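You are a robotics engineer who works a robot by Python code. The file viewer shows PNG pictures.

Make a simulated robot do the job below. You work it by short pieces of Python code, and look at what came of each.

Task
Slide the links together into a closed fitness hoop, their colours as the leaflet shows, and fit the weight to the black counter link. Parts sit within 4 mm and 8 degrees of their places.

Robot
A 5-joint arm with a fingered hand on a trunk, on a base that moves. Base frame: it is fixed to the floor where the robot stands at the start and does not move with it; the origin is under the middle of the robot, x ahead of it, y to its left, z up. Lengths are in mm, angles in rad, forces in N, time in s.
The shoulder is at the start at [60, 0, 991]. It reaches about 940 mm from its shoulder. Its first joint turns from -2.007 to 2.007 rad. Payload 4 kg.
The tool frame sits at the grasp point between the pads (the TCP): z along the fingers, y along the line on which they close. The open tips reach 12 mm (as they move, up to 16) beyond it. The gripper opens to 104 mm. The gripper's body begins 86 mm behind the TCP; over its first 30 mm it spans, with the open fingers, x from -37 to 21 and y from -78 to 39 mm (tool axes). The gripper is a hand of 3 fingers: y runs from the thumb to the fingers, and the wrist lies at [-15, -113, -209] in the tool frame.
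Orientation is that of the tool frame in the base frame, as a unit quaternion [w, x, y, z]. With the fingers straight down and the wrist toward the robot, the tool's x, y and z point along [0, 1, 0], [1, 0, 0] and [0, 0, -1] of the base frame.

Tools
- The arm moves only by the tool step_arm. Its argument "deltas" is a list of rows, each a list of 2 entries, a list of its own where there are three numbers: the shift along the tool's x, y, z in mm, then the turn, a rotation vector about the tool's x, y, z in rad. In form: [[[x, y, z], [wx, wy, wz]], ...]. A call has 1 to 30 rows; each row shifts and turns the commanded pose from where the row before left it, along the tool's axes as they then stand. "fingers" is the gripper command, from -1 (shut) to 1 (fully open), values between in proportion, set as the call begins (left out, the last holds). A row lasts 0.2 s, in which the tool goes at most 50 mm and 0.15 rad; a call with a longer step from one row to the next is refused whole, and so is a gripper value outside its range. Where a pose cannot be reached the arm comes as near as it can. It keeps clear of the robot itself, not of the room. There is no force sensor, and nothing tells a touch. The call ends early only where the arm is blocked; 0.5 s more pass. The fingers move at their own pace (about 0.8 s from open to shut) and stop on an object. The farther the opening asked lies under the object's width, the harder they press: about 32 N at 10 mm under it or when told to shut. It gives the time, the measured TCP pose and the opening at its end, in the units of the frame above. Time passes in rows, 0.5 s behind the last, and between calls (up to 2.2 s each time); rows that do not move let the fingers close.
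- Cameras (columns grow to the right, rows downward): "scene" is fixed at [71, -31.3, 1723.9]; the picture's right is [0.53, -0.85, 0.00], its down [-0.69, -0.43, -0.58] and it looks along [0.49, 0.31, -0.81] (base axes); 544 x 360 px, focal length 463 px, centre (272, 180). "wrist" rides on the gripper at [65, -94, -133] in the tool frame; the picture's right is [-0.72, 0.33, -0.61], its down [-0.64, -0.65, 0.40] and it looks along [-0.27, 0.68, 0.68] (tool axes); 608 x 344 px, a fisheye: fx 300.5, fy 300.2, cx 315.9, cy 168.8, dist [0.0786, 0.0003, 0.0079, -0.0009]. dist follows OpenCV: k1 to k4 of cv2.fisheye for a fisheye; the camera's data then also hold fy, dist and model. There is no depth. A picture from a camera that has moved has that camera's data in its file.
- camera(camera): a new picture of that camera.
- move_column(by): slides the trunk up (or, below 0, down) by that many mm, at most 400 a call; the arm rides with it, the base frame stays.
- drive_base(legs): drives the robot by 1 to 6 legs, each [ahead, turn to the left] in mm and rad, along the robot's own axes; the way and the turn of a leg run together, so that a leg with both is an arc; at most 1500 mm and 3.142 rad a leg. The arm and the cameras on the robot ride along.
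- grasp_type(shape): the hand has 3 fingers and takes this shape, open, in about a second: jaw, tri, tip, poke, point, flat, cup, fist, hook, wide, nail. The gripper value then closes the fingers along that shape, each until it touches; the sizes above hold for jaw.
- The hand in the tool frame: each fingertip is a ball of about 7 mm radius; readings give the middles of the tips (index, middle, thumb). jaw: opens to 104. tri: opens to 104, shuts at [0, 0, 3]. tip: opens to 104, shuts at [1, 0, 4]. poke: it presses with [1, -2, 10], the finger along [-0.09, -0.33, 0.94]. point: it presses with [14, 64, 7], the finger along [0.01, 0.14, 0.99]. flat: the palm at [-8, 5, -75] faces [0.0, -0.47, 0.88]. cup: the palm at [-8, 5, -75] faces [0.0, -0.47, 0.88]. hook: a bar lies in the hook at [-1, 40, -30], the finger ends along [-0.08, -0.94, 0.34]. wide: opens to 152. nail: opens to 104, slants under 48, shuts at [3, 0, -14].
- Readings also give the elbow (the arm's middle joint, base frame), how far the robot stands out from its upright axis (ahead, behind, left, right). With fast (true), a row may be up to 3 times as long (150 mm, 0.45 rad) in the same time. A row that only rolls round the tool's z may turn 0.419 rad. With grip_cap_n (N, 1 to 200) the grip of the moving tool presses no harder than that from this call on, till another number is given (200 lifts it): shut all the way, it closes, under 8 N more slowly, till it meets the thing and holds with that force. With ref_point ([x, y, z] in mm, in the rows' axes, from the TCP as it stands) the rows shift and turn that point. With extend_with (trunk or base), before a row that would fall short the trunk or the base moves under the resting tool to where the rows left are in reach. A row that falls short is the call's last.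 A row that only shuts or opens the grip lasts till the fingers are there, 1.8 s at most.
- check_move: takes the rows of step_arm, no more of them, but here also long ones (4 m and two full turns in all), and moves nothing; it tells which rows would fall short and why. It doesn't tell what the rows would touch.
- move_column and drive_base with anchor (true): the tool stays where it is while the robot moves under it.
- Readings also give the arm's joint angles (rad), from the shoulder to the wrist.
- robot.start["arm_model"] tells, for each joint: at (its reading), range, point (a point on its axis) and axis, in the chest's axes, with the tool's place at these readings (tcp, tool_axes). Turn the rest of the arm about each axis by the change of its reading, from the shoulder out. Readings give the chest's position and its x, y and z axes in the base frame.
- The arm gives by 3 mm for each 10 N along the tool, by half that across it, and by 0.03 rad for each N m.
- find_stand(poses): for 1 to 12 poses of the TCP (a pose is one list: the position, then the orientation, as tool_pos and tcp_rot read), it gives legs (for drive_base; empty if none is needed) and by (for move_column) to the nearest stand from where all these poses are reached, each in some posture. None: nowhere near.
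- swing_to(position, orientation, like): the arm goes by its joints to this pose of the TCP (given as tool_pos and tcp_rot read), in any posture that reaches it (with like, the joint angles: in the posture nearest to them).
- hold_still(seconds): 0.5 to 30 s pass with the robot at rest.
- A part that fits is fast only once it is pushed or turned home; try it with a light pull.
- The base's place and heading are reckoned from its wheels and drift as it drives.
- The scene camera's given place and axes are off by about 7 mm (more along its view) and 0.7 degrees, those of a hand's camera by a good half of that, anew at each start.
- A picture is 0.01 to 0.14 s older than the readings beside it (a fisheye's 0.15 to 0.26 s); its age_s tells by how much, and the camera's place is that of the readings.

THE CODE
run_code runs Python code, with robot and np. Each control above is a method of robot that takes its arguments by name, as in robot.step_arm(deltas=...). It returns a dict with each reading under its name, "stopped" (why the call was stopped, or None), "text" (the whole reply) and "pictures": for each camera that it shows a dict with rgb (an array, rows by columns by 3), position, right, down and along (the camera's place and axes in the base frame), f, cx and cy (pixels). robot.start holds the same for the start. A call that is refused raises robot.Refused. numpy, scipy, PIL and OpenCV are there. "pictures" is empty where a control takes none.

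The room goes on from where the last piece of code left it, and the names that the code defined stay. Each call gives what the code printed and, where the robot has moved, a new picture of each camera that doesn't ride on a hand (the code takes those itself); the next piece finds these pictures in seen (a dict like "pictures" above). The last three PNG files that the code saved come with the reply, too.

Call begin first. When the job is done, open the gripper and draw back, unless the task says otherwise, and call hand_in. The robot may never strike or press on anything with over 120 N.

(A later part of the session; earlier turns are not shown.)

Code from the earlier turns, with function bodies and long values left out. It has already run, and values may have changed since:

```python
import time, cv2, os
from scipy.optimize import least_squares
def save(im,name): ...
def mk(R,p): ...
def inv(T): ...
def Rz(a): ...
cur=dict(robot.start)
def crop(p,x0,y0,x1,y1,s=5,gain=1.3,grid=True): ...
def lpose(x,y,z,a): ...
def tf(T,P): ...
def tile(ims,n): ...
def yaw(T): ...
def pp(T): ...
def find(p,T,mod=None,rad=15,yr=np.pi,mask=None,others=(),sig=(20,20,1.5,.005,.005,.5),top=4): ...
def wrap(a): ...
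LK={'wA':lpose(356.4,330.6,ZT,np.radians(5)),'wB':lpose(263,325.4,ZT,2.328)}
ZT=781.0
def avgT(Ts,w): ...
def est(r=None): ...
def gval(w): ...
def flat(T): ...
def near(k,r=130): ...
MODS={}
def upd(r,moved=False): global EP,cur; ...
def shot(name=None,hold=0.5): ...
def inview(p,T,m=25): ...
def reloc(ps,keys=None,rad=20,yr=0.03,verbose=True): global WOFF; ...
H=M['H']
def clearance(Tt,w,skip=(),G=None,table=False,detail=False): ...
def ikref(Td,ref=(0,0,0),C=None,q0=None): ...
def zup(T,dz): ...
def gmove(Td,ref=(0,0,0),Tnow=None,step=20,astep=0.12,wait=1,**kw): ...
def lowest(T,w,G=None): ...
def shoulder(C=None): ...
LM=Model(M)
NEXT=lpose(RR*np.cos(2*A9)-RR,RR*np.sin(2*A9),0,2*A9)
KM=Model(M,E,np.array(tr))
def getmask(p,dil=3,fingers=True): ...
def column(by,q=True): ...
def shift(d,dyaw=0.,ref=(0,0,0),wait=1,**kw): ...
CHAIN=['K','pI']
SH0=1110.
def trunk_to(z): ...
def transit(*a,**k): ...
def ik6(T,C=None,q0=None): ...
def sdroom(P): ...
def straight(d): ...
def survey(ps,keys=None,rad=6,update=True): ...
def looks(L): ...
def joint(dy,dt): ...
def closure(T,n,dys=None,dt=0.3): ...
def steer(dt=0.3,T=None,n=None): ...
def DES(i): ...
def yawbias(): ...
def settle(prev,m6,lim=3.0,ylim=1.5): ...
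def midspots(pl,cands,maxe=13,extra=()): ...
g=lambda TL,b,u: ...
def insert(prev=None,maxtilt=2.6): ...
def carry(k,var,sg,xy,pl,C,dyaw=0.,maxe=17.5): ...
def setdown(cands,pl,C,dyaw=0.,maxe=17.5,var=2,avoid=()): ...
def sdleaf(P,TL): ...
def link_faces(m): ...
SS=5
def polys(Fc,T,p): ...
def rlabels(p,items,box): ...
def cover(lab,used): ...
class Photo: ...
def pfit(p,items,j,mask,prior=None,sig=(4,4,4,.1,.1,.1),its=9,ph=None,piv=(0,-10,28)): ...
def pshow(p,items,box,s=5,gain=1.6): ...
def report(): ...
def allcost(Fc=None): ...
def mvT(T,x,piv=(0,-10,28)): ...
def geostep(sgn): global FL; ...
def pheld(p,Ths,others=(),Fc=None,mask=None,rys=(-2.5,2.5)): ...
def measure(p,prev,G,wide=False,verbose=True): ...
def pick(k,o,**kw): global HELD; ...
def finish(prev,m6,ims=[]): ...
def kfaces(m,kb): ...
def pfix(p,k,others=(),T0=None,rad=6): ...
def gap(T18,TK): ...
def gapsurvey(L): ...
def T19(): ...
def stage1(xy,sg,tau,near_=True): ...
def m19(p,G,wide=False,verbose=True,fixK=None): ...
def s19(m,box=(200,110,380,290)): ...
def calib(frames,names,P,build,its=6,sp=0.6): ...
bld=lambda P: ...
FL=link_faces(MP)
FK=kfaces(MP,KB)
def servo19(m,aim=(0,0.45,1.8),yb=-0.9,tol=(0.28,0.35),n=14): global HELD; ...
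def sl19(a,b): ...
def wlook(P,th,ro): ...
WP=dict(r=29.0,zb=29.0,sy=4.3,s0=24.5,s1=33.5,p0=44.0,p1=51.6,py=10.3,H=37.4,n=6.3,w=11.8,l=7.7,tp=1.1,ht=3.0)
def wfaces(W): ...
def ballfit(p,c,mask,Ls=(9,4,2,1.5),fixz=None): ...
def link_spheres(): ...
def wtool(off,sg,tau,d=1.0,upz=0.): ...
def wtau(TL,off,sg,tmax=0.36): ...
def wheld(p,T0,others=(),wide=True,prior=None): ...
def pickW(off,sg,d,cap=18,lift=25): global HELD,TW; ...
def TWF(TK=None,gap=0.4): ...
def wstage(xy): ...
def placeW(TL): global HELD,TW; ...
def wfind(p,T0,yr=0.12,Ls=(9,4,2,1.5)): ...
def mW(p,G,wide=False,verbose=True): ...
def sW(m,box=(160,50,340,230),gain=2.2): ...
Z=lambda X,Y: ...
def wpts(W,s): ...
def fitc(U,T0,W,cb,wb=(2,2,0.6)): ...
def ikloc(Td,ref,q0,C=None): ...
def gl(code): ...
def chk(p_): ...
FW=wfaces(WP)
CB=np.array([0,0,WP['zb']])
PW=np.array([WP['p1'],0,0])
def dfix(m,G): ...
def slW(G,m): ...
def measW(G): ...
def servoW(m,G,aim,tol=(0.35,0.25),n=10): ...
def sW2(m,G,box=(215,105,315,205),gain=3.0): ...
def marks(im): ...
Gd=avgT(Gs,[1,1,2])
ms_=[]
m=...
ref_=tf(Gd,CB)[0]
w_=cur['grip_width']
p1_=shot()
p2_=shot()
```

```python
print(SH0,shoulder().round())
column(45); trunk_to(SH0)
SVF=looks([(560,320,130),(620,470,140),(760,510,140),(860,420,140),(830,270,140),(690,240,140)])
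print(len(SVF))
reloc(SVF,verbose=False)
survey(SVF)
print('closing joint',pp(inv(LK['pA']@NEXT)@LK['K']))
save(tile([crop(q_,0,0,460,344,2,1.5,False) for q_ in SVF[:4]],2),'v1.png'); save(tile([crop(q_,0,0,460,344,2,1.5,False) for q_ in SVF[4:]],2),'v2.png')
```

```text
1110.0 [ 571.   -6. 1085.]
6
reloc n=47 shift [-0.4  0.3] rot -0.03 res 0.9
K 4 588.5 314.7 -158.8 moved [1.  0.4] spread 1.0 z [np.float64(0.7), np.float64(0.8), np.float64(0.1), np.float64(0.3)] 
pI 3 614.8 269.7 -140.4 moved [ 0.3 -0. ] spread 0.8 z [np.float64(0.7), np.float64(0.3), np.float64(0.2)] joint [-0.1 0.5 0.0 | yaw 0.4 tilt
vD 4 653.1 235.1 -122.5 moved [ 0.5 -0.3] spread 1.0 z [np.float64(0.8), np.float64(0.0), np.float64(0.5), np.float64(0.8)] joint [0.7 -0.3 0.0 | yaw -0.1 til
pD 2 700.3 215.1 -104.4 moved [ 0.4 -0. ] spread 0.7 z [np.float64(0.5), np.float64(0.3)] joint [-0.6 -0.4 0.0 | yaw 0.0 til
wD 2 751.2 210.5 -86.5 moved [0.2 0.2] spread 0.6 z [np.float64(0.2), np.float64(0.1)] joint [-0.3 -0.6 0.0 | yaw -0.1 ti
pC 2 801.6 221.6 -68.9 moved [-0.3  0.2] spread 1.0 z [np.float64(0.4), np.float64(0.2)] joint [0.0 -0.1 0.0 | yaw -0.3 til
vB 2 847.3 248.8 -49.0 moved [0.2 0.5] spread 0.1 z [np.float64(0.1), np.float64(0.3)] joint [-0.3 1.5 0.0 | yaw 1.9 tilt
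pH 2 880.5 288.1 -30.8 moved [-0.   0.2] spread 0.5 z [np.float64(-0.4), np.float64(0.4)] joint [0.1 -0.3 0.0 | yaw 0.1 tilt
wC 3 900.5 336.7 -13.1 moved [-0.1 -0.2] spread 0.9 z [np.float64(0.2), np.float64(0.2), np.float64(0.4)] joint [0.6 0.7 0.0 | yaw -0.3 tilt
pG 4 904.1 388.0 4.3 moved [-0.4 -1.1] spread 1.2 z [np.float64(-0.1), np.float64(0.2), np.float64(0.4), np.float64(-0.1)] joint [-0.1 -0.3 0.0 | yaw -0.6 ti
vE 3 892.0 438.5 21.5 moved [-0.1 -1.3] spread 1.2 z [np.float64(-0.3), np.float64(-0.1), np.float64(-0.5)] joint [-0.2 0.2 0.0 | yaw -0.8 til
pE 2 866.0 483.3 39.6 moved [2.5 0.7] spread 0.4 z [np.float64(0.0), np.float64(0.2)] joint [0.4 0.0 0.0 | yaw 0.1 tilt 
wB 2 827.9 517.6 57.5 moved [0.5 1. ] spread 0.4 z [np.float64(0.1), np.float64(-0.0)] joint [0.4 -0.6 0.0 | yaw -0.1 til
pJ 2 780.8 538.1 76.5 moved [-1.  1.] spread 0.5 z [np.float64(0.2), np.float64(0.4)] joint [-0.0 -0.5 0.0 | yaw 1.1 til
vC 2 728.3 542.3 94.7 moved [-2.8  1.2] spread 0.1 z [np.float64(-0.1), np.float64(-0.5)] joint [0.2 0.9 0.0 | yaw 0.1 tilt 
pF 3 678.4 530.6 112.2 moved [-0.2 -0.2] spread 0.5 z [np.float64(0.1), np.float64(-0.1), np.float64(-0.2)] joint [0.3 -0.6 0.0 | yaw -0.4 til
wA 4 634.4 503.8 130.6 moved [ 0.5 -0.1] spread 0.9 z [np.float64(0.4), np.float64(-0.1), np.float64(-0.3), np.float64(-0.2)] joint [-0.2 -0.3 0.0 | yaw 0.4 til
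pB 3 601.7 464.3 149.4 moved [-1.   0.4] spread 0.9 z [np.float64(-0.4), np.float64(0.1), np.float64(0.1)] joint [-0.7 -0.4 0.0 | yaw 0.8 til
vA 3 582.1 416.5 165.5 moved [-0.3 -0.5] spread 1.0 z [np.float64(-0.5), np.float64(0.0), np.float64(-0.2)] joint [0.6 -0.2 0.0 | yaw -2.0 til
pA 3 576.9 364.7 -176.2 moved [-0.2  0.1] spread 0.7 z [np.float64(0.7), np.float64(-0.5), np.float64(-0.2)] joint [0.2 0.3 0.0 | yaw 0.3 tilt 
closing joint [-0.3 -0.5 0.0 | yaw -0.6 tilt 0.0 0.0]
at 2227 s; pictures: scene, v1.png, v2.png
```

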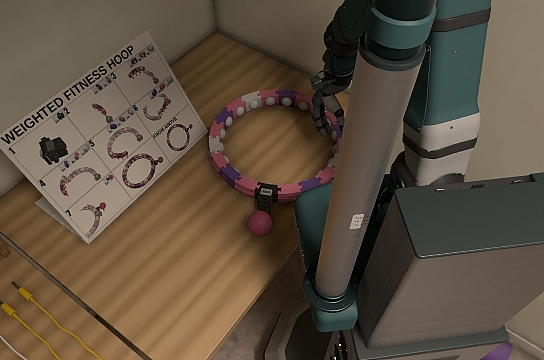

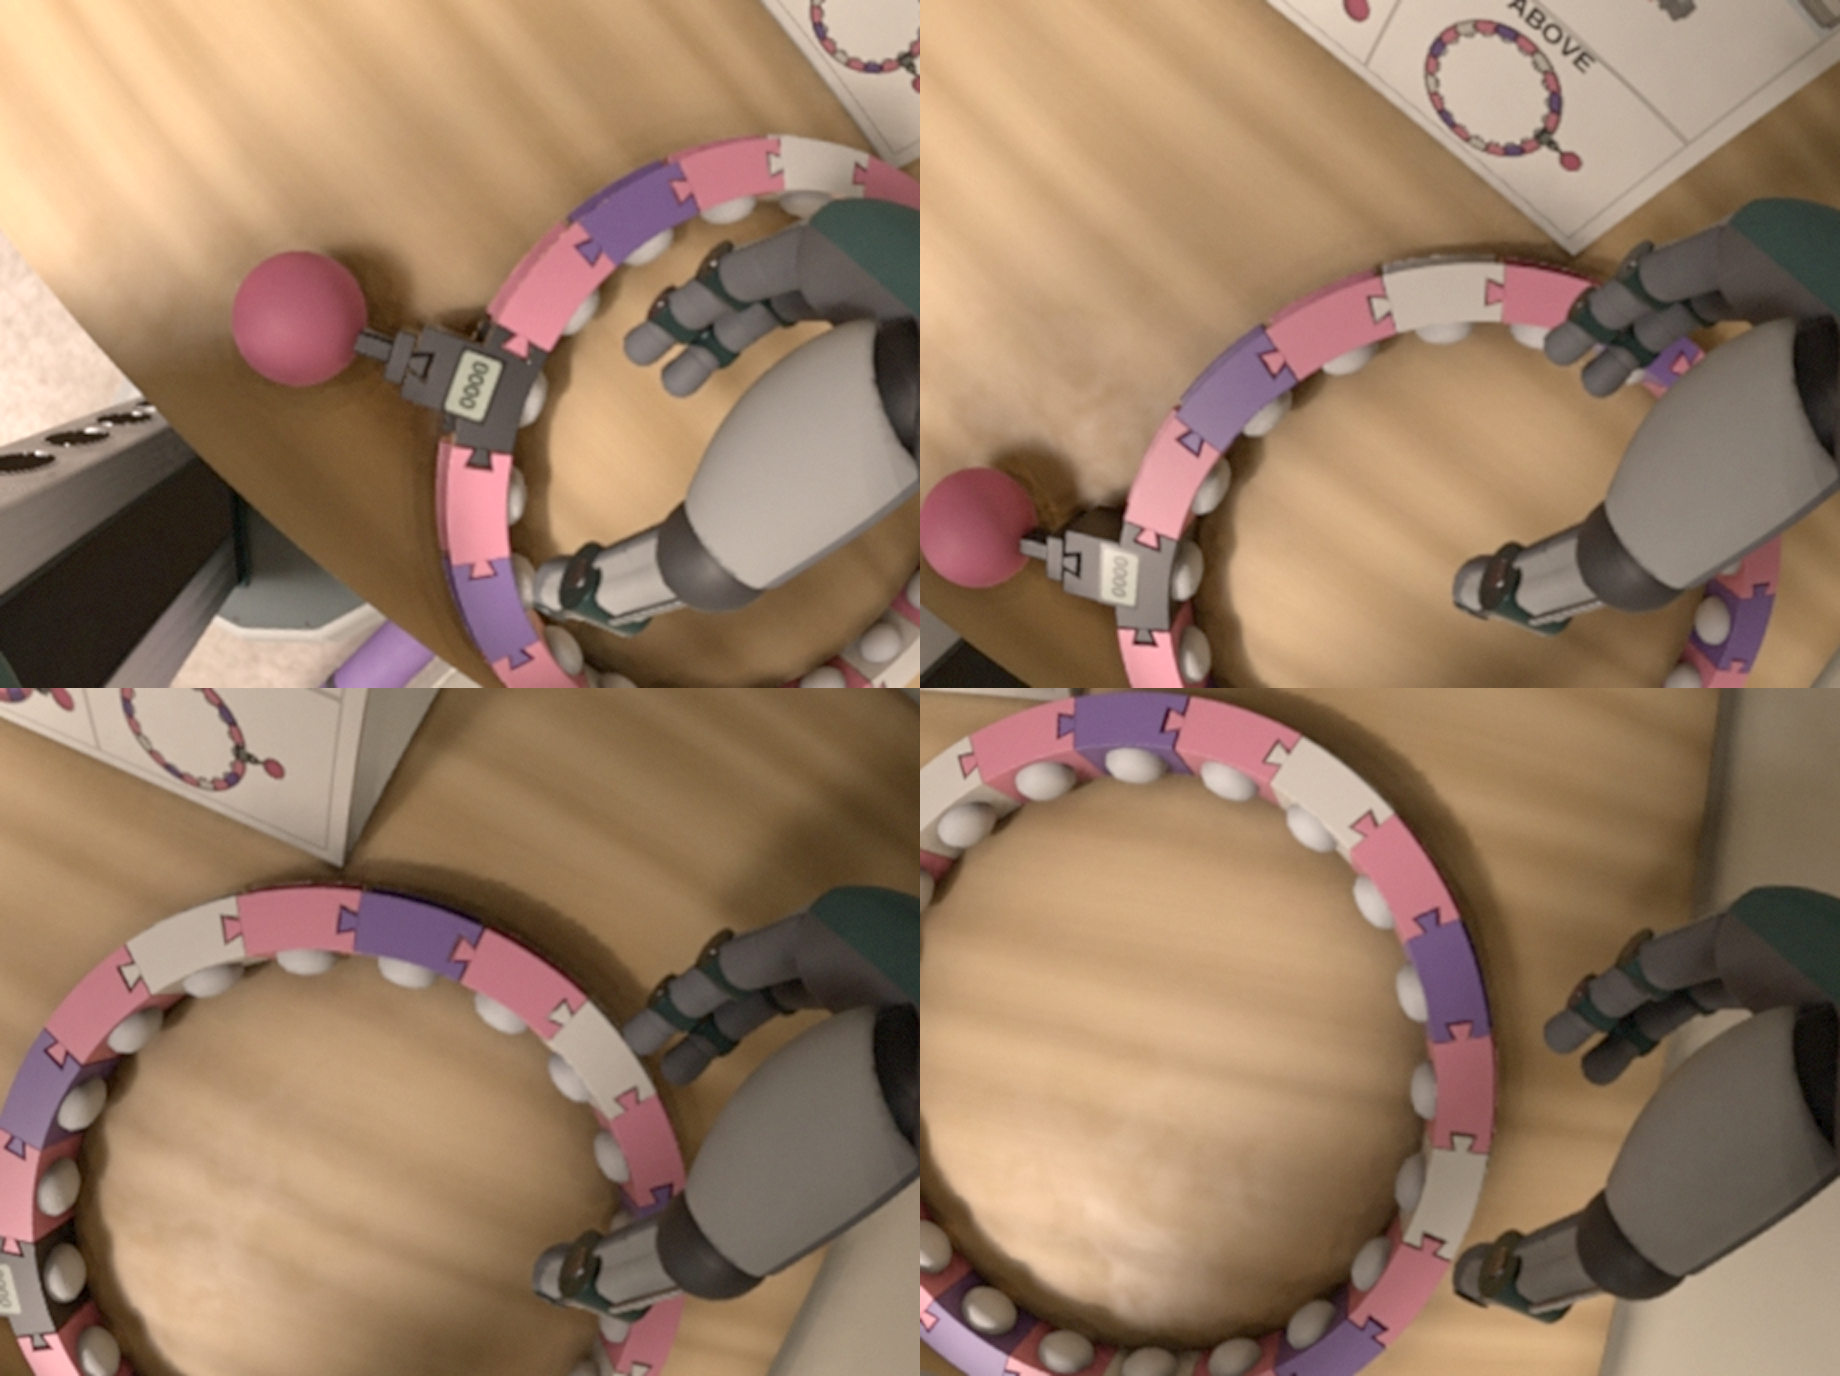

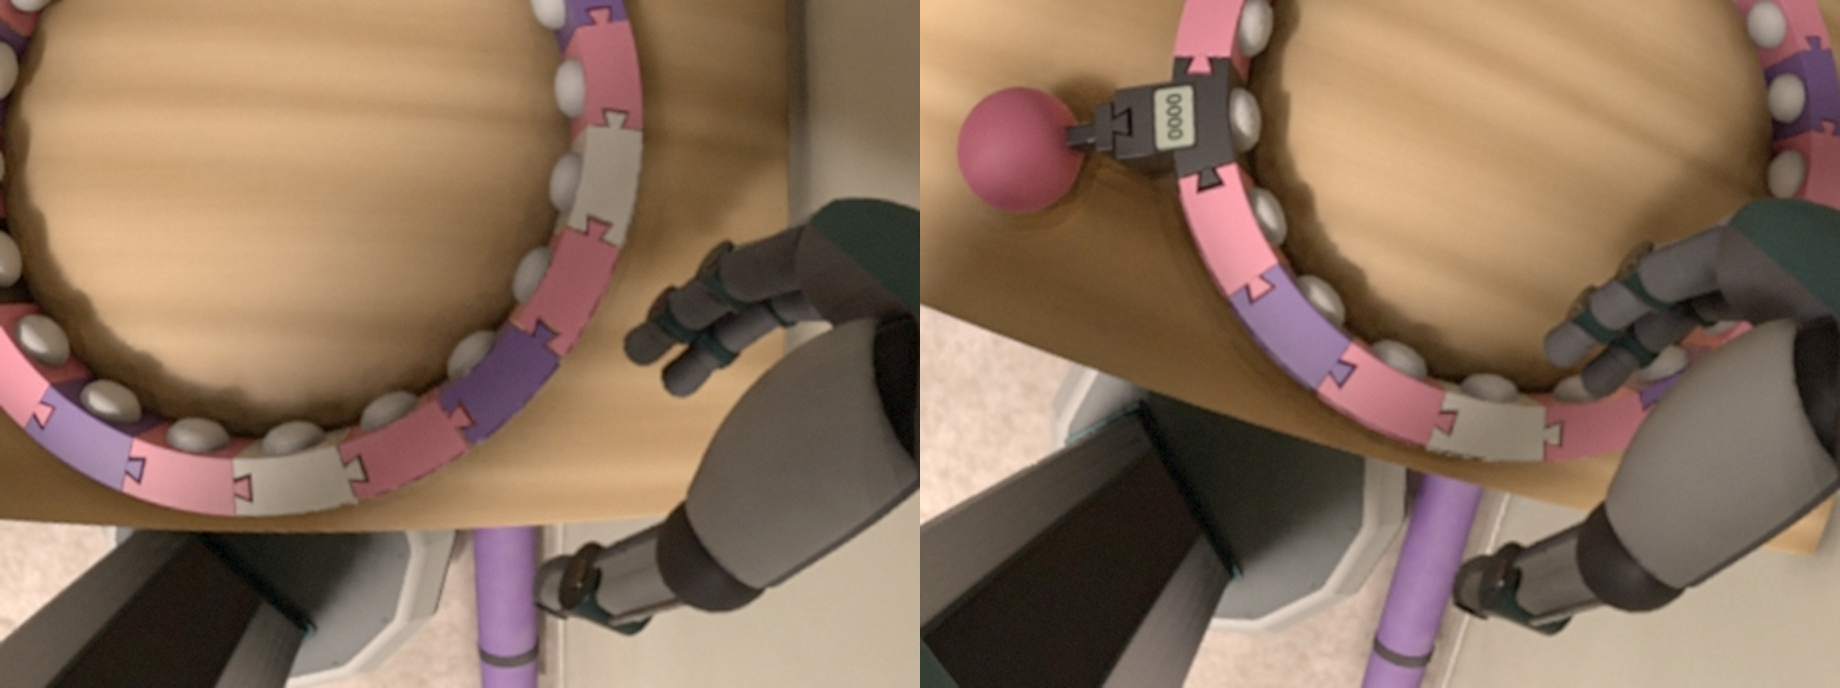

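```python
for q_ in (SVF[0],SVF[5],p2_):
    Tk_,_=find(q_,LK['K'],KM,rad=5,yr=0.025,mask=q_['mask'],others=[(LK['pI'],LM),(LK['pA'],LM)],sig=(20,20,0.6,.004,.004,.5),top=2)
    Tw_,c_=wfind(q_,TWF(flat(Tk_)),0.08); print('weight vs its place',pp(inv(TWF(lpose(*Tk_[:3,3],yaw(Tk_))))@Tw_),round(c_,2))
# deviation from ideal ring: anchored at K, and best fit
ideal=[np.eye(4)]
for i_ in range(19): ideal.append(ideal[-1]@NEXT)
A_=np.array([x[:2,3] for x in ideal]); B_=np.array([LK[k_][:2,3] for k_ in CHAIN])
o_=least_squares(lambda x:(A_@Rz(x[2])[:2,:2].T+x[:2]-B_).ravel(),np.r_[LK['K'][:2,3],yaw(LK['K'])])
print('best fit dev',np.linalg.norm(o_.fun.reshape(-1,2),axis=1).round(1),np.degrees(o_.x[2]).round(2),o_.x[:2].round(1))
print('anchored at K',np.array([np.linalg.norm((LK['K']@x)[:2,3]-b) for x,b in zip(ideal,B_)]).round(1))
print('yaw dev',np.array([np.degrees(wrap(yaw(LK[k_])-o_.x[2]-yaw(x))) for k_,x in zip(CHAIN,ideal)]).round(1))
save(crop(SVF[1],240,0,345,95,10,1.6,False),'v1.png')
save(tile([crop(SVF[0],150,140,290,240,7,2.2,False),crop(SVF[5],50,15,190,115,7,2.2,False)],2),'v2.png')
```

```text
weight vs its place [-0.1 -0.4 -1.8 | yaw 0.4 tilt 0.0 0.0] 3.41
weight vs its place [-0.5 -0.3 -2.2 | yaw 0.7 tilt 0.0 0.0] 3.7
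weight vs its place [-0.3 0.4 -1.0 | yaw -0.9 tilt 0.0 0.0] 3.54
best fit dev [1.4 1.1 1.  0.7 1.2 1.6 1.  0.7 0.6 1.5 2.  1.4 0.9 1.2 1.  0.8 0.7 1.5 2.2 1.5] -157.99 [587.1 314.4]
anchored at K [0.  0.5 0.4 0.6 1.5 1.7 2.5 3.6 5.  5.8 6.6 6.7 6.1 5.6 5.9 4.9 3.9 2.  0.8 0.9]
yaw dev [-0.8 -0.4 -0.5 -0.4 -0.6 -0.9  1.   1.2  0.9  0.3 -0.5 -0.4 -0.5  0.5  0.6  0.2  0.6  1.4 -0.5 -0.2]
at 2227 s; pictures: v1.png, v2.png
```

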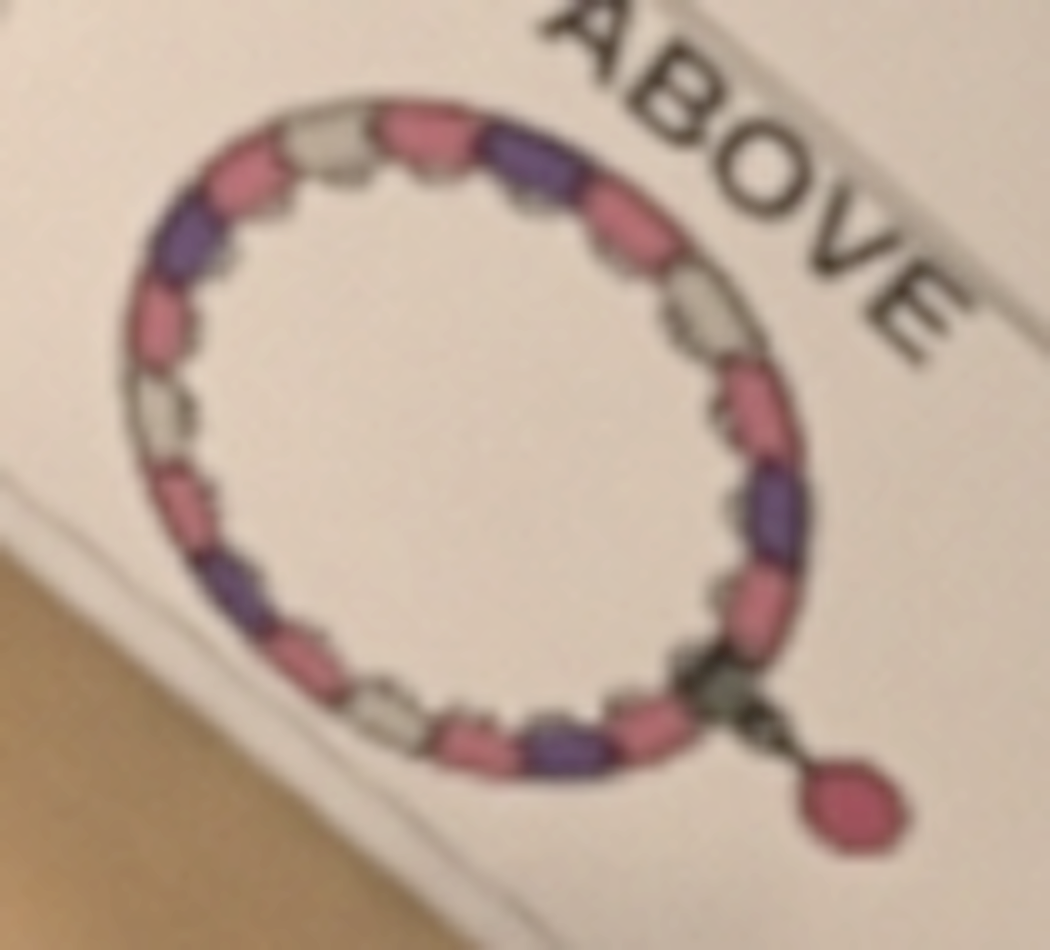

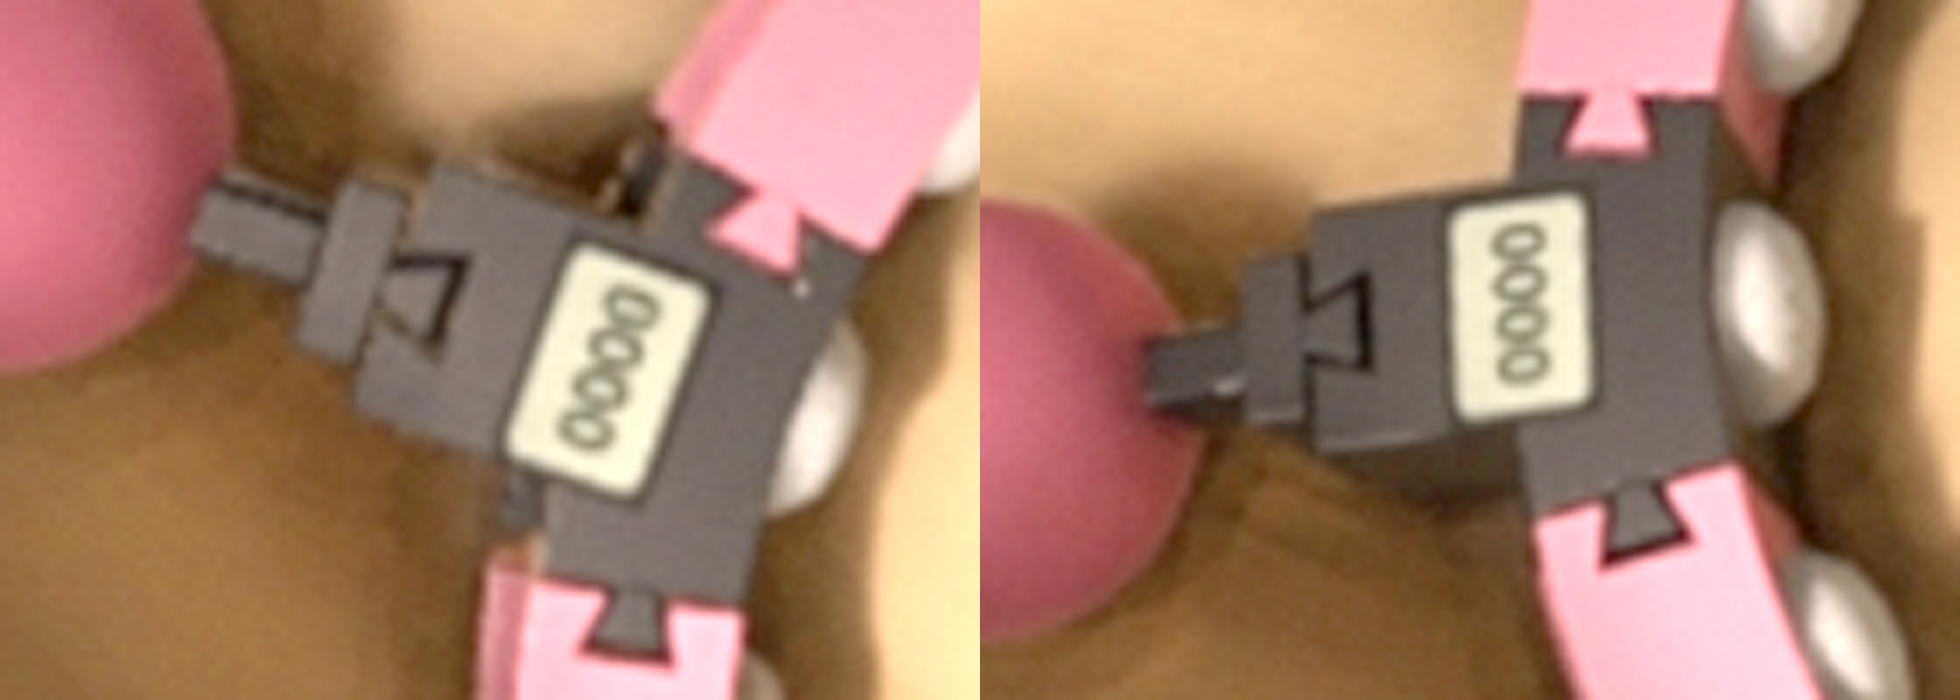

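```python
TW=TWF()
def fitall(ps_):
    O=[]
    for i,p in enumerate(ps_):
        if 'obs' not in p:
            p['obs']={}
            for k in CHAIN:
                if not inview(p,LK[k],12): continue
                T,inf=find(p,LK[k],MODS.get(k,LM),rad=4,yr=0.025,mask=p['mask'],others=near(k,70),sig=(20,20,0.7,.003,.003,.5),top=2)
                if inf['sc']<0.58: continue
                Fk=FK if k=='K' else FL; j=CHAIN.index(k); it=[(T@inv(LK[k])@LK[CHAIN[(j+d)%20]],FK if CHAIN[(j+d)%20]=='K' else FL) for d in (-1,1)]+[(T,Fk)]
                T2,i2=pfit(p,it,2,getmask(p,2,True),sig=(4,4,.6,.002,.002,.1),prior=lpose(*T[:2,3],ZT,yaw(T)),its=8)
                p['obs'][k]=(T,T2,inf['sc'])
        O+=[(i,k,v) for k,v in p['obs'].items()]
    return O
def bundle(ps_,which=1,verbose=True):
    O=fitall(ps_); n=len(ps_); X0=np.array([np.r_[LK[k][:2,3],yaw(LK[k])] for k in CHAIN])
    ob=[]
    for i,k,v in O:
        T=v[which]; c=ps_[i]['position']; P=tf(T,[0,0,H])[0]; P=c+(P-c)*(ZT+H-c[2])/(P[2]-c[2]); ob.append((i,CHAIN.index(k),P[0],P[1],yaw(T),c[0],c[1]))
    ob=np.array(ob); I=ob[:,0].astype(int); J=ob[:,1].astype(int)
    def res(x):
        X=X0+x[:60].reshape(20,3); V=x[60:].reshape(n,4); d=ob[:,2:4]-ob[:,5:7]; a=V[I,2]
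        P=ob[:,2:4]+V[I,:2]+np.c_[-d[:,1]*a,d[:,0]*a]+d*V[I,3:4]
        return np.r_[((P-X[J,:2])/0.3).ravel(),wrap(ob[:,4]+a-X[J,2])/0.005,(V/[0.7,0.7,0.003,0.003]).ravel(),x[:60]*1e-3]
    o=least_squares(res,np.zeros(60+4*n),loss='soft_l1',f_scale=1.5); X=X0+o.x[:60].reshape(20,3); ry=o.fun[2*len(ob):3*len(ob)]*0.005
    Ts=[lpose(*x[:2],ZT,x[2]) for x in X]; D=np.array([(inv(Ts[0])@T)[:2,3]-x[:2,3] for T,x in zip(Ts,ideal)])
    a_=np.radians(np.arange(-2,2,0.02)); mx=[np.linalg.norm(np.array([(inv(Ts[0]@lpose(0,0,0,a))@T)[:2,3]-x[:2,3] for T,x in zip(Ts,ideal)]),axis=1).max() for a in a_]
    if verbose:
        print('n',len(ob),'rms pos %.2f yaw %.2f'%(np.sqrt(np.mean(o.fun[:2*len(ob)]**2))*0.3,np.degrees(np.std(ry))),'K yaw res',np.degrees(ry[J==0]).round(2))
        print(' radial ',D[:,0].round(1)); print(' lateral',D[:,1].round(1)); print(' max %.1f; best K turn %.2f deg -> max %.1f'%(np.linalg.norm(D,axis=1).max(),np.degrees(a_[np.argmin(mx)]),min(mx)))
    return Ts,D
SV2=looks([(640,330,190),(600,300,110,0.5),(600,330,110,-0.5),(590,330,90),(680,400,230),(740,380,260),(780,400,200),(640,350,150,-0.9)])
for w_ in (0,1): Ts_,D_=bundle(SVF+SV2,w_)
```

```text
n 153 rms pos 0.16 yaw 0.34 K yaw res [ 0.2   0.23 -0.39  0.32 -0.08  0.06 -0.1   0.24 -0.27 -0.19 -0.31  0.24]
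 radial  [ 0.  -0.2  0.2  0.1  0.2 -0.  -0.4 -0.   0.6  2.2  3.5  3.1  2.9  3.   4.1  4.1  3.4  2.3  1.1  0.7]
 lateral [ 0.   0.2 -0.2 -0.8 -1.9 -2.2 -2.8 -4.5 -6.1 -6.8 -6.8 -6.5 -6.2 -5.7 -4.5 -3.4 -2.6 -0.8  0.3  0.2]
 max 7.6; best K turn 1.12 deg -> max 3.4
n 153 rms pos 0.16 yaw 0.29 K yaw res [ 0.21  0.27  0.06 -0.05 -0.65  0.16 -0.43 -0.11 -0.13 -0.18  0.36  0.25]
 radial  [ 0.  -0.3  0.1 -0.1  0.  -0.3 -0.4 -0.3  0.4  2.1  3.5  3.3  3.   3.1  4.4  4.2  3.4  2.4  1.3  0.8]
 lateral [ 0.   0.6  0.1 -0.5 -1.5 -1.8 -2.6 -4.4 -6.2 -7.1 -7.  -6.9 -6.3 -5.5 -4.2 -3.2 -2.5 -0.8  0.4  0.2]
 max 7.8; best K turn 1.14 deg -> max 3.4
at 2243 s; pictures: scene
```

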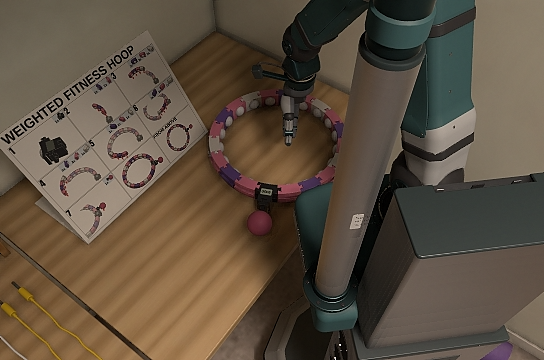

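```python
for k_,T_ in zip(CHAIN,Ts_): LK[k_]=T_
LK0={k_:v.copy() for k_,v in LK.items()}
TW=TWF(gap=0.7)
off_,sg_=np.radians(24),np.radians(21); tau_=wtau(TW,off_,sg_); Wt=wtool(off_,sg_,tau_,2); Gn=inv(Wt); ref_=tf(Gn,CB)[0]
F_,q_,e_,ok_=ikref(TW@Wt,ref_); print(np.degrees(tau_).round(1),q_.round(2),e_,ok_,lowest(F_,72),clearance(F_,72,skip=('W',),detail=True),cur['grip_width'],cur['shape'])
assert ok_
transit(zup(TW@Wt,55),ref_,zs=60)
p=shot(); Tw_,c_=wfind(p,TW,0.08); print(pp(Tw_),pp(TW))
Tg=flat(Tw_)@Wt
gmove(zup(Tg,20),ref_,p['Tt'],step=8,wait=1); p=shot(); Tw_,c_=wfind(p,TW,0.08); print(pp(Tw_), 'ball in tool',tf(inv(p['Tt']),tf(zup(flat(Tw_),20),CB)).round(1),ref_.round(1))
save(crop(p,0,0,608,344,2,1.8,False),'v1.png')
```

```text
-11.0 [-1.08  0.57  2.32  0.59  2.53] 0.021992228232178185 True 1.738466698956472 (np.float64(29.270714254158605), 'K') 71.3 tri
[504.3 281.5 779.6 | yaw 21.0 tilt 0.0 0.0] [503.7 282.5 781.0 | yaw 21.0 tilt 0.0 0.0]
[503.8 282.3 780.0 | yaw 20.8 tilt 0.0 0.0] ball in tool [[-0.4 -0.1  3. ]] [0.  0.5 1.6]
at 2248 s; pictures: scene, v1.png
```

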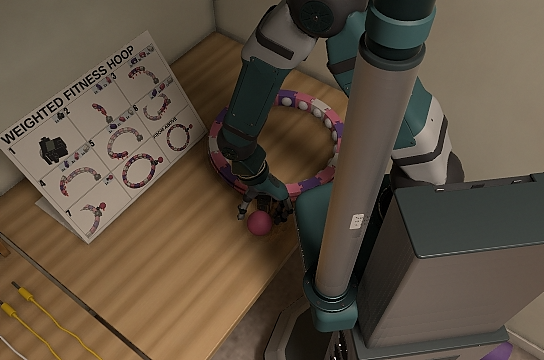

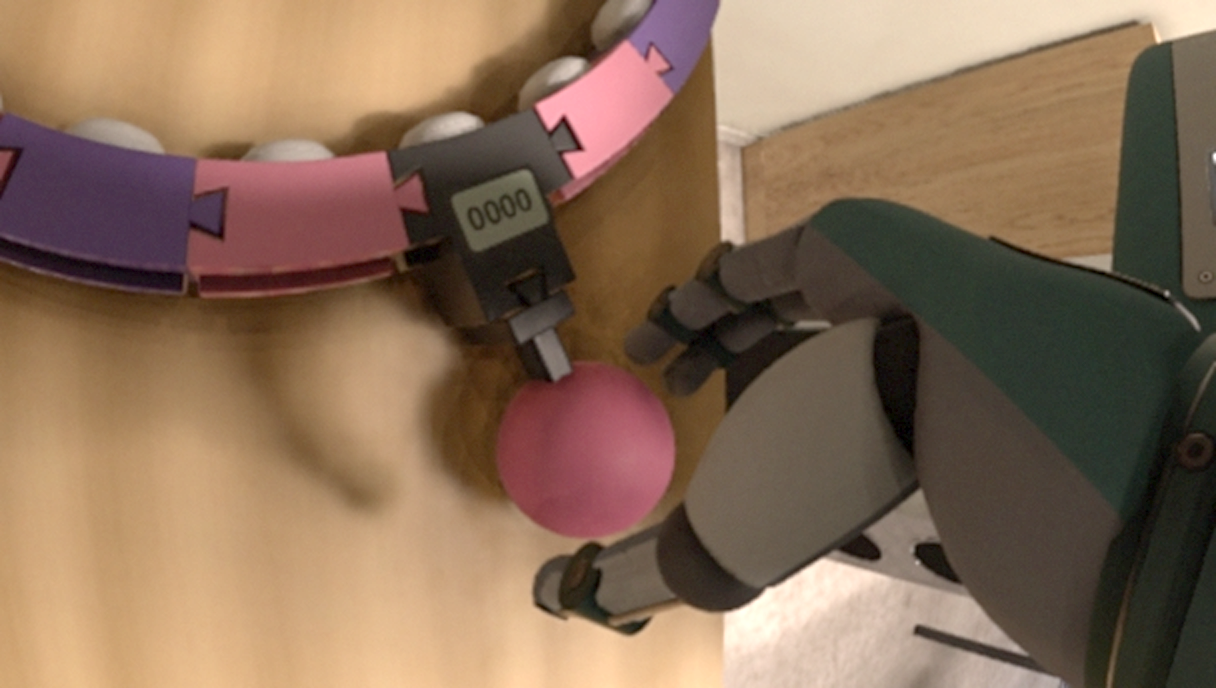

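```python
shift([0,0,0],0,ref_,wait=2,fingers=gval(67))
Tg=flat(avgT([flat(Tw_),TW],[1,1]))@Wt
gmove(zup(Tg,1.0),ref_,None,step=6,wait=2)
KEYS=['vA','pA','K','pI','vD']
def lfit(p,init):
    mask=getmask(p,2,True); out={}
    lab=rlabels(p,[(init['W'],FW)],(0,0,608,344))[SS//2::SS,SS//2::SS]>0; m2=p['mask']|(cv2.dilate(lab.astype(np.uint8),np.ones((5,5),np.uint8))>0)
    for k in KEYS:
        T,inf=find(p,init[k],MODS.get(k,LM),rad=3,yr=0.02,mask=m2,others=near(k,70),sig=(20,20,0.3,.002,.002,.5),top=2); out[k]=T
    for k in KEYS:
        j=CHAIN.index(k); nb=[CHAIN[(j+d)%20] for d in (-1,1)]; it=[(out.get(x,LK[x]),FK if x=='K' else FL) for x in nb]+[(out[k],FK if k=='K' else FL)]
        T,i2=pfit(p,it,2,mask|(cv2.dilate(lab.astype(np.uint8),np.ones((3,3),np.uint8))>0),sig=(4,4,.1,.002,.002,.1),prior=lpose(*out[k][:2,3],ZT,yaw(out[k])),its=10)
        c=p['position']; P=tf(T,[0,0,H])[0]; P=c+(P-c)*(ZT+H-c[2])/(P[2]-c[2]); out[k]=lpose(P[0],P[1],ZT,yaw(T))
    Tw,c=wfind(p,init['W'],0.08,Ls=(4,2,1.5)); out['W']=flat(Tw); return out
def rep(o,o0):
    R=LK0['K'][:2,:2].T; s=''
    for k in KEYS+['W']: s+='%s(%.1f %.1f %.2f) '%(k,*(R@(o[k][:2,3]-o0[k][:2,3])),np.degrees(wrap(yaw(o[k])-yaw(o0[k]))))
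    S=inv(TWF(o['K']))@o['W']; print(s,'| W in K %.1f %.1f %.1f'%(*S[:2,3],np.degrees(yaw(S))))
ini={**{k:LK[k] for k in KEYS},'W':TW}
pr_=[shot() for _ in range(3)]; os_=[lfit(q_,ini) for q_ in pr_]; O0={k:flat(avgT([o[k] for o in os_],[1,1,1])) for k in ini}
for o in os_: rep(o,O0)
rep(O0,ini); print('ball in tool',tf(inv(pr_[-1]['Tt']),tf(O0['W'],CB)).round(1),'fingers',round(lowest(est(),67),1))
save(crop(pr_[-1],0,0,608,344,2,1.8,False),'v1.png')
```

```text
vA(-0.0 -0.0 0.05) pA(-0.0 -0.0 -0.01) K(-0.1 0.0 -0.02) pI(-0.0 0.0 -0.02) vD(-0.0 0.0 0.00) W(-0.0 0.1 0.05)  | W in K -0.8 -0.5 -0.6
vA(0.0 0.0 0.02) pA(0.0 0.0 0.04) K(0.0 0.0 0.06) pI(0.0 -0.0 0.02) vD(0.1 -0.0 0.02) W(-0.0 -0.0 -0.08)  | W in K -0.8 -0.3 -0.9
vA(0.0 0.0 -0.06) pA(-0.0 0.0 -0.02) K(0.0 -0.0 -0.03) pI(-0.0 -0.0 -0.00) vD(-0.0 0.0 -0.03) W(0.0 -0.0 0.03)  | W in K -0.8 -0.4 -0.7
vA(-0.1 -0.0 0.10) pA(-0.1 0.1 -0.08) K(-0.0 -0.1 0.41) pI(-0.1 0.2 -0.15) vD(-0.5 0.3 0.58) W(0.5 1.0 -0.30)  | W in K -0.8 -0.4 -0.7
ball in tool [[-0.1  0.9  2. ]] fingers 3.4
at 2252 s; pictures: scene, v1.png
```

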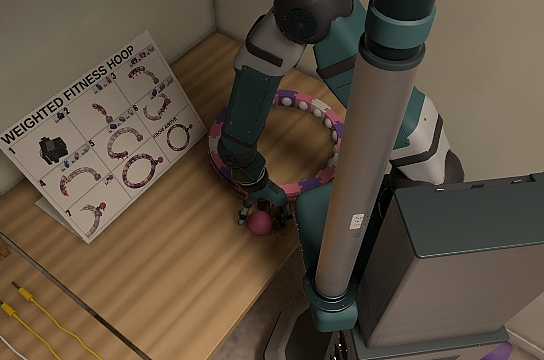

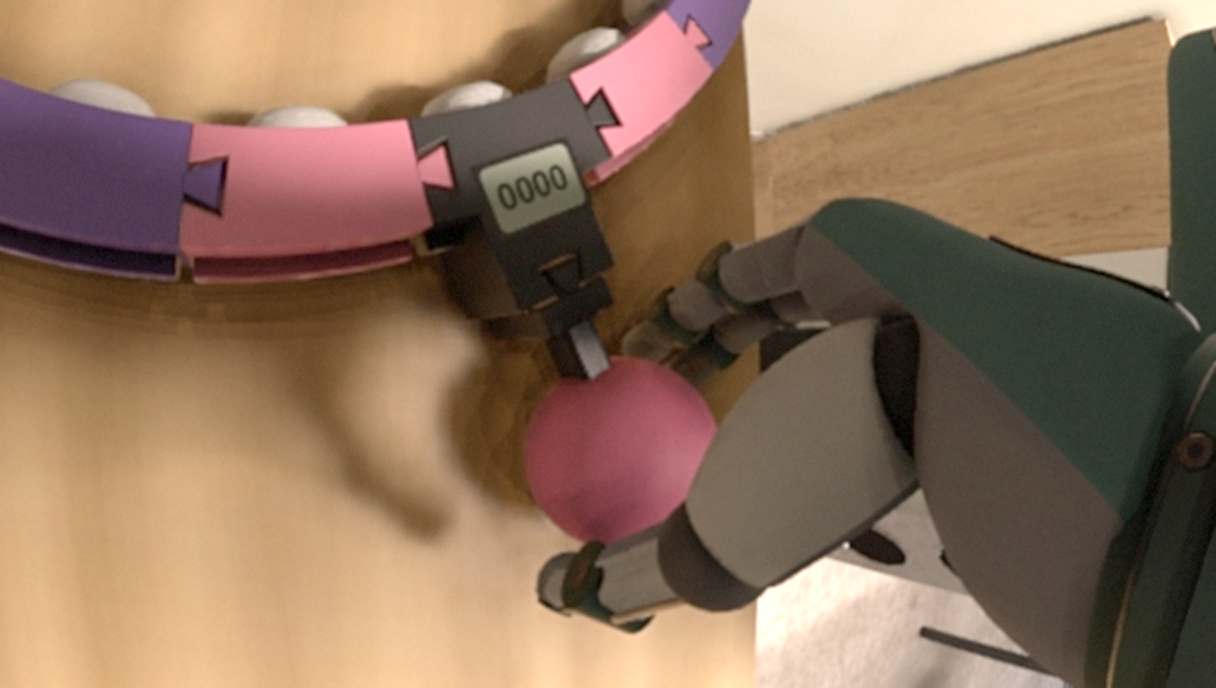

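```python
upd(robot.step_arm(deltas=[[[0,0,0],[0,0,0]]]*8,fingers=gval(38),grip_cap_n=5))
upd(robot.step_arm(deltas=[[[0,0,0],[0,0,0]]]*4,grip_cap_n=12))
print(cur['grip_width'],cur['fingertips'])
p=shot(); o=lfit(p,O0); rep(o,O0)
save(crop(p,0,0,608,344,2,1.8,False),'v1.png')
```

```text
48.6 [[9.0, 31.3, 3.8], [-9.4, 30.6, 3.3], [0.0, -34.4, 3.2]]
vA(-0.1 -0.2 -0.25) pA(-0.0 -0.2 -0.26) K(0.8 -0.4 -1.19) pI(1.1 -0.6 1.08) vD(0.8 -1.4 -0.33) W(0.8 -2.9 -1.80)  | W in K -0.8 0.2 -1.3
at 2255 s; pictures: scene, v1.png
```

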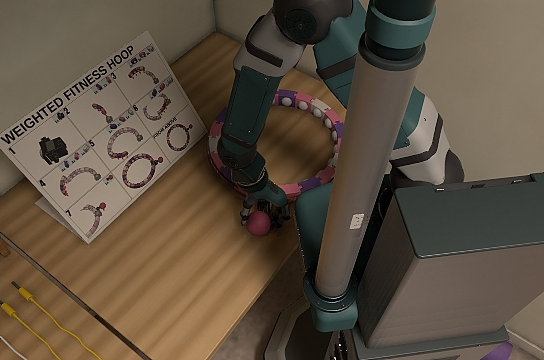

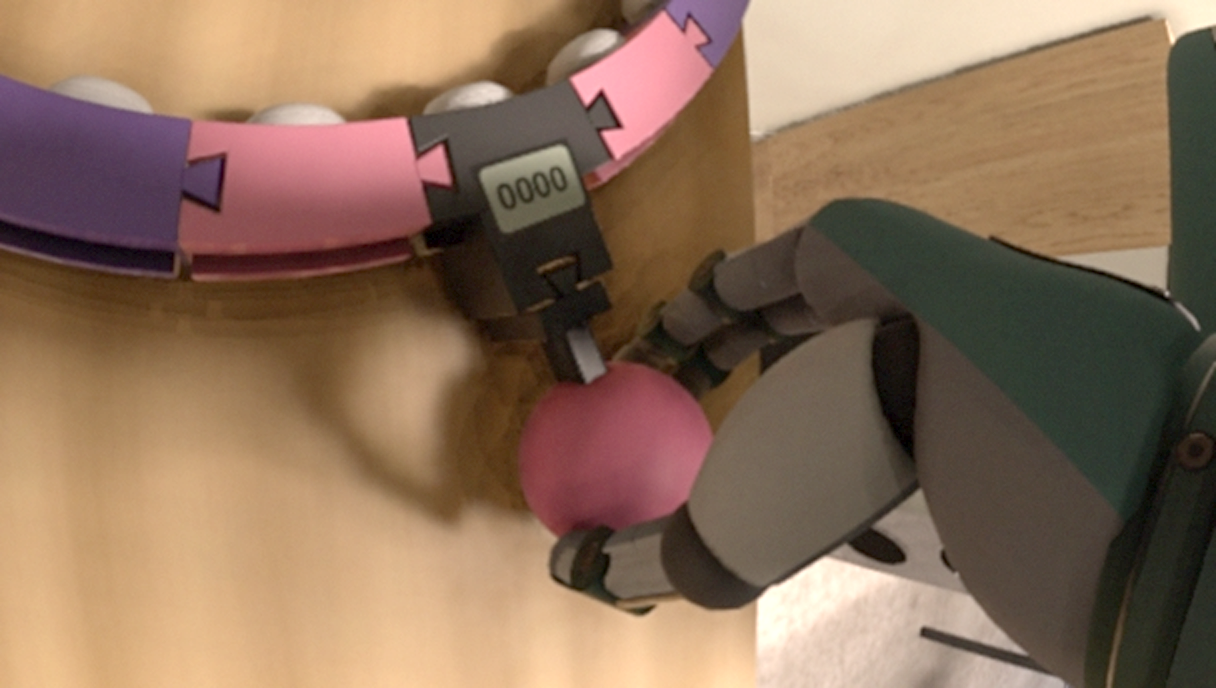

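```python
RK=LK0['K'][:3,:3]
def wmove(dx,dy,da,o):
    refb=tf(inv(shot(hold=0)['Tt']),tf(o['W'],CB))[0]
    shift(RK@np.array([dx,dy,0]),np.radians(da),refb,wait=2); p=shot(); o=lfit(p,o); rep(o,O0); return p,o
p,o=wmove(0.8,2.6,1.5,o)
p,o=wmove(0.9,2.0,1.3,o)
save(crop(p,0,0,608,344,2,1.8,False),'v1.png')
```

```text
vA(0.1 0.1 -0.20) pA(0.4 -0.1 -0.65) K(1.4 -0.4 -0.87) pI(1.8 -0.5 1.15) vD(1.3 -1.6 0.25) W(1.9 -1.4 -0.21)  | W in K -1.3 -0.8 -0.1
vA(-0.6 -0.8 -0.26) pA(0.5 -0.9 -2.65) K(1.9 -0.6 0.66) pI(1.1 -0.9 1.21) vD(0.5 -1.9 0.22) W(2.3 0.7 1.41)  | W in K -1.2 -0.6 0.0
at 2258 s; pictures: scene, v1.png
```

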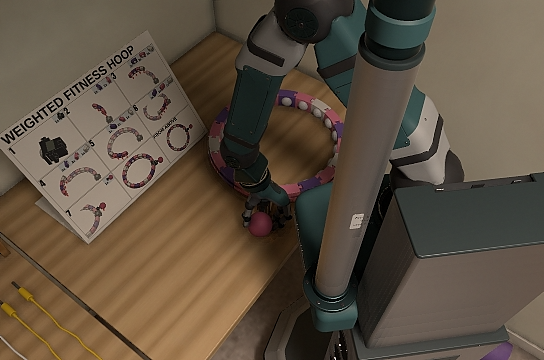

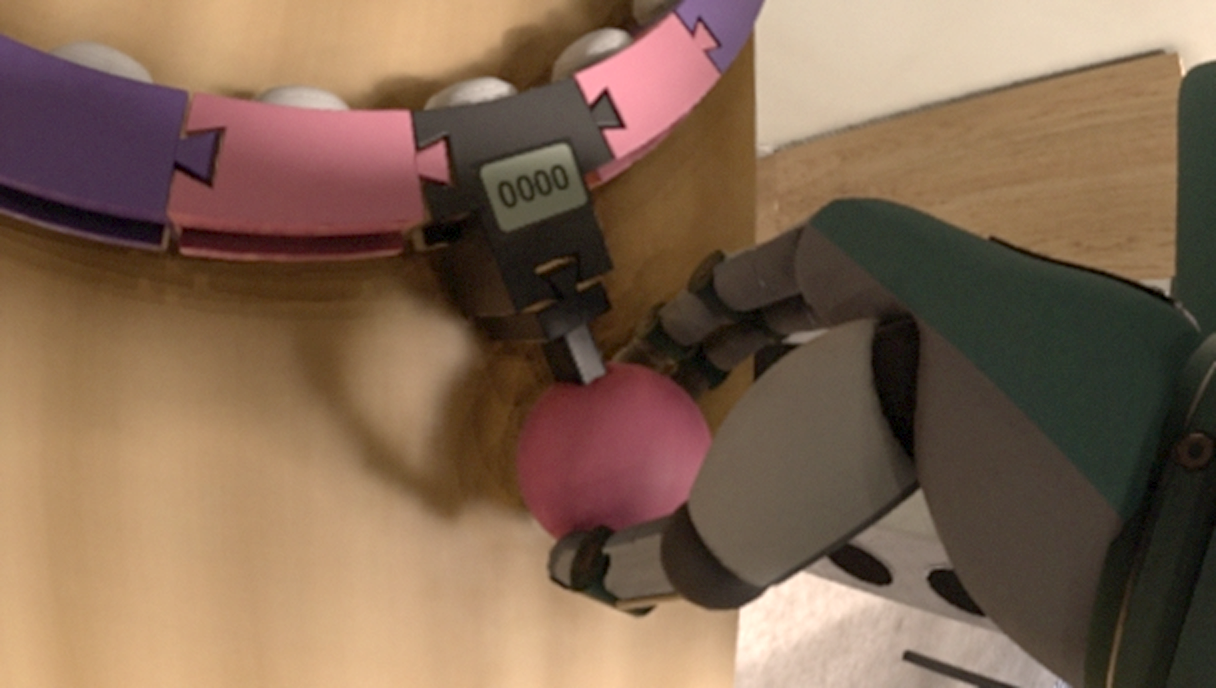

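```python
p,o=wmove(-0.3,0.6,0.25,o)
upd(robot.step_arm(deltas=[[[0,0,0],[0,0,0]]]*3,grip_cap_n=3))
w_=cur['grip_width']
shift([0,0,0],0,ref_,wait=4,fingers=gval(w_+12)); p=shot(); o=lfit(p,o); rep(o,O0); print(cur['grip_width'],round(lowest(est(),cur['grip_width']),1))
shift([0,0,3.5],0,ref_,wait=2,fingers=gval(w_+22)); p=shot(); o=lfit(p,o); rep(o,O0)
shift([0,0,62],0,ref_)
for k_ in KEYS: LK[k_]=o[k_]
TW=o['W']
VIEWS=[(560,320,130),(640,330,190),(600,300,110,0.5),(600,330,110,-0.5),(620,470,140),(760,510,140),(860,420,140),(830,270,140),(690,240,140),(680,400,230),(740,380,260),(780,400,200),(640,350,150,-0.9),(590,330,90)]
SV3=looks(VIEWS)
for w2_ in (0,1): Ts_,D_=bundle(SV3,w2_)
```

```text
vA(-0.6 -0.8 -0.40) pA(0.6 -0.8 -2.64) K(1.9 -0.6 0.70) pI(1.0 -0.9 1.30) vD(0.4 -1.8 0.37) W(2.4 0.8 1.46)  | W in K -1.3 -0.6 0.0
vA(-0.2 -0.6 -0.59) pA(1.0 -0.4 -2.52) K(2.2 -0.2 1.10) pI(1.2 -0.9 1.15) vD(0.7 -1.9 0.44) W(2.4 0.6 2.20)  | W in K -1.0 0.6 0.4
64.5 2.4
vA(-0.3 -0.7 -0.56) pA(1.0 -0.5 -2.56) K(2.2 -0.3 1.06) pI(1.2 -1.1 1.17) vD(0.7 -2.2 0.18) W(2.5 1.1 0.81)  | W in K -1.1 -0.1 -1.0
n 157 rms pos 0.20 yaw 0.40 K yaw res [ 0.49 -0.08  0.02 -0.07 -0.05  0.22  0.47 -0.38 -0.37 -0.65  0.1   0.2 ]
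 radial  [ 0.  -0.3 -0.4  0.1  0.7  0.6  0.  -0.  -0.3  0.3  0.6 -0.8 -2.  -2.6 -2.1 -2.2 -2.6 -3.2 -3.4 -1.5]
 lateral [ 0.  -0.5  0.2  0.6  0.4  1.2  1.6  0.9 -0.1 -0.3 -0.1  0.  -0.2 -0.5 -0.2 -0.3 -0.4  0.3  0.5  0.2]
 max 3.5; best K turn -0.38 deg -> max 2.8
n 157 rms pos 0.17 yaw 0.31 K yaw res [ 0.5  -0.5  -0.07 -0.38  0.01 -0.12  0.06  0.07  0.15  0.14  0.13 -0.06]
 radial  [ 0.  -0.3 -0.4  0.2  0.6  0.6  0.1 -0.3 -0.4  0.2  0.5 -0.7 -1.9 -2.6 -1.8 -2.  -2.7 -3.2 -3.3 -1.5]
 lateral [ 0.  -0.1  0.5  0.8  0.9  1.8  2.   1.2  0.  -0.2 -0.  -0.3 -0.2 -0.1  0.1 -0.  -0.3  0.3  0.7  0.2]
 max 3.4; best K turn -0.40 deg -> max 2.7
at 2298 s; pictures: scene
```

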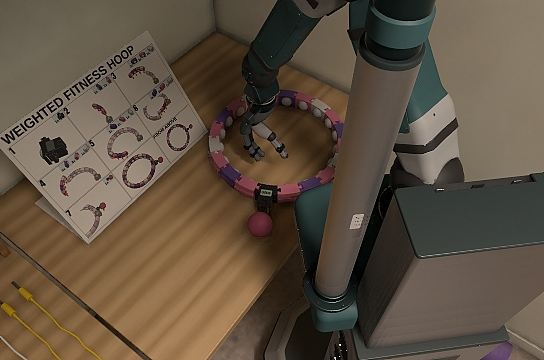

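```python
for k_,T_ in zip(CHAIN,Ts_): LK[k_]=T_
LK0={k_:v.copy() for k_,v in LK.items()}; RK=LK0['K'][:3,:3]
TW=TWF(gap=1.3); tau_=wtau(TW,off_,sg_); Wt=wtool(off_,sg_,tau_,2); Gn=inv(Wt); ref_=tf(Gn,CB)[0]
pre=RK@np.array([-0.6,1.9,0]); off3=lambda T,dz:mk(T[:3,:3],T[:3,3]+pre+[0,0,dz])
transit(zup(TW@Wt,55),ref_,zs=60)
p=shot(); Tw_,c_=wfind(p,TW,0.08); print(pp(Tw_),pp(TW))
gmove(off3(flat(Tw_)@Wt,20),ref_,p['Tt'],step=8,wait=1); p=shot(); Tw_,c_=wfind(p,TW,0.08); print(pp(Tw_))
shift([0,0,0],0,ref_,wait=2,fingers=gval(67))
gmove(off3(flat(avgT([flat(Tw_),TW],[1,1]))@Wt,1.5),ref_,None,step=6,wait=2)
ini={**{k:LK[k] for k in KEYS},'W':TW}
pr_=[shot() for _ in range(2)]; os_=[lfit(q_,ini) for q_ in pr_]; O0={k:flat(avgT([o[k] for o in os_],[1,1])) for k in ini}
rep(O0,ini); print('ball in tool',tf(inv(pr_[-1]['Tt']),tf(O0['W'],CB)).round(1),'fingers',round(lowest(est(),67),1))
upd(robot.step_arm(deltas=[[[0,0,0],[0,0,0]]]*8,fingers=gval(38),grip_cap_n=5))
upd(robot.step_arm(deltas=[[[0,0,0],[0,0,0]]]*4,grip_cap_n=8))
print(cur['grip_width'],cur['fingertips'])
p=shot(); o=lfit(p,O0); rep(o,O0)
save(crop(p,0,0,608,344,2,1.8,False),'v1.png')
```

```text
[501.7 279.1 780.0 | yaw 21.7 tilt 0.0 0.0] [501.2 279.2 781.0 | yaw 22.2 tilt 0.0 0.0]
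[500.8 279.1 779.6 | yaw 21.4 tilt 0.0 0.0]
vA(-0.2 -0.4 0.16) pA(-0.3 -0.3 -0.07) K(-0.3 -0.4 0.12) pI(-0.4 -0.0 0.09) vD(0.1 -1.8 0.89) W(0.0 0.1 -0.53)  | W in K -1.2 -0.3 -0.6
ball in tool [[ 0.9 -0.1  2.8]] fingers 4.2
49.3 [[9.0, 32.4, 4.3], [-9.1, 31.5, 4.5], [-0.4, -33.9, 2.6]]
vA(-0.3 0.1 -0.10) pA(-0.2 0.1 -0.27) K(0.2 -0.0 -0.51) pI(0.4 0.2 0.64) vD(-0.1 0.1 0.38) W(0.1 -1.7 -1.47)  | W in K -1.1 0.5 -1.6
at 2312 s; pictures: scene, v1.png
```

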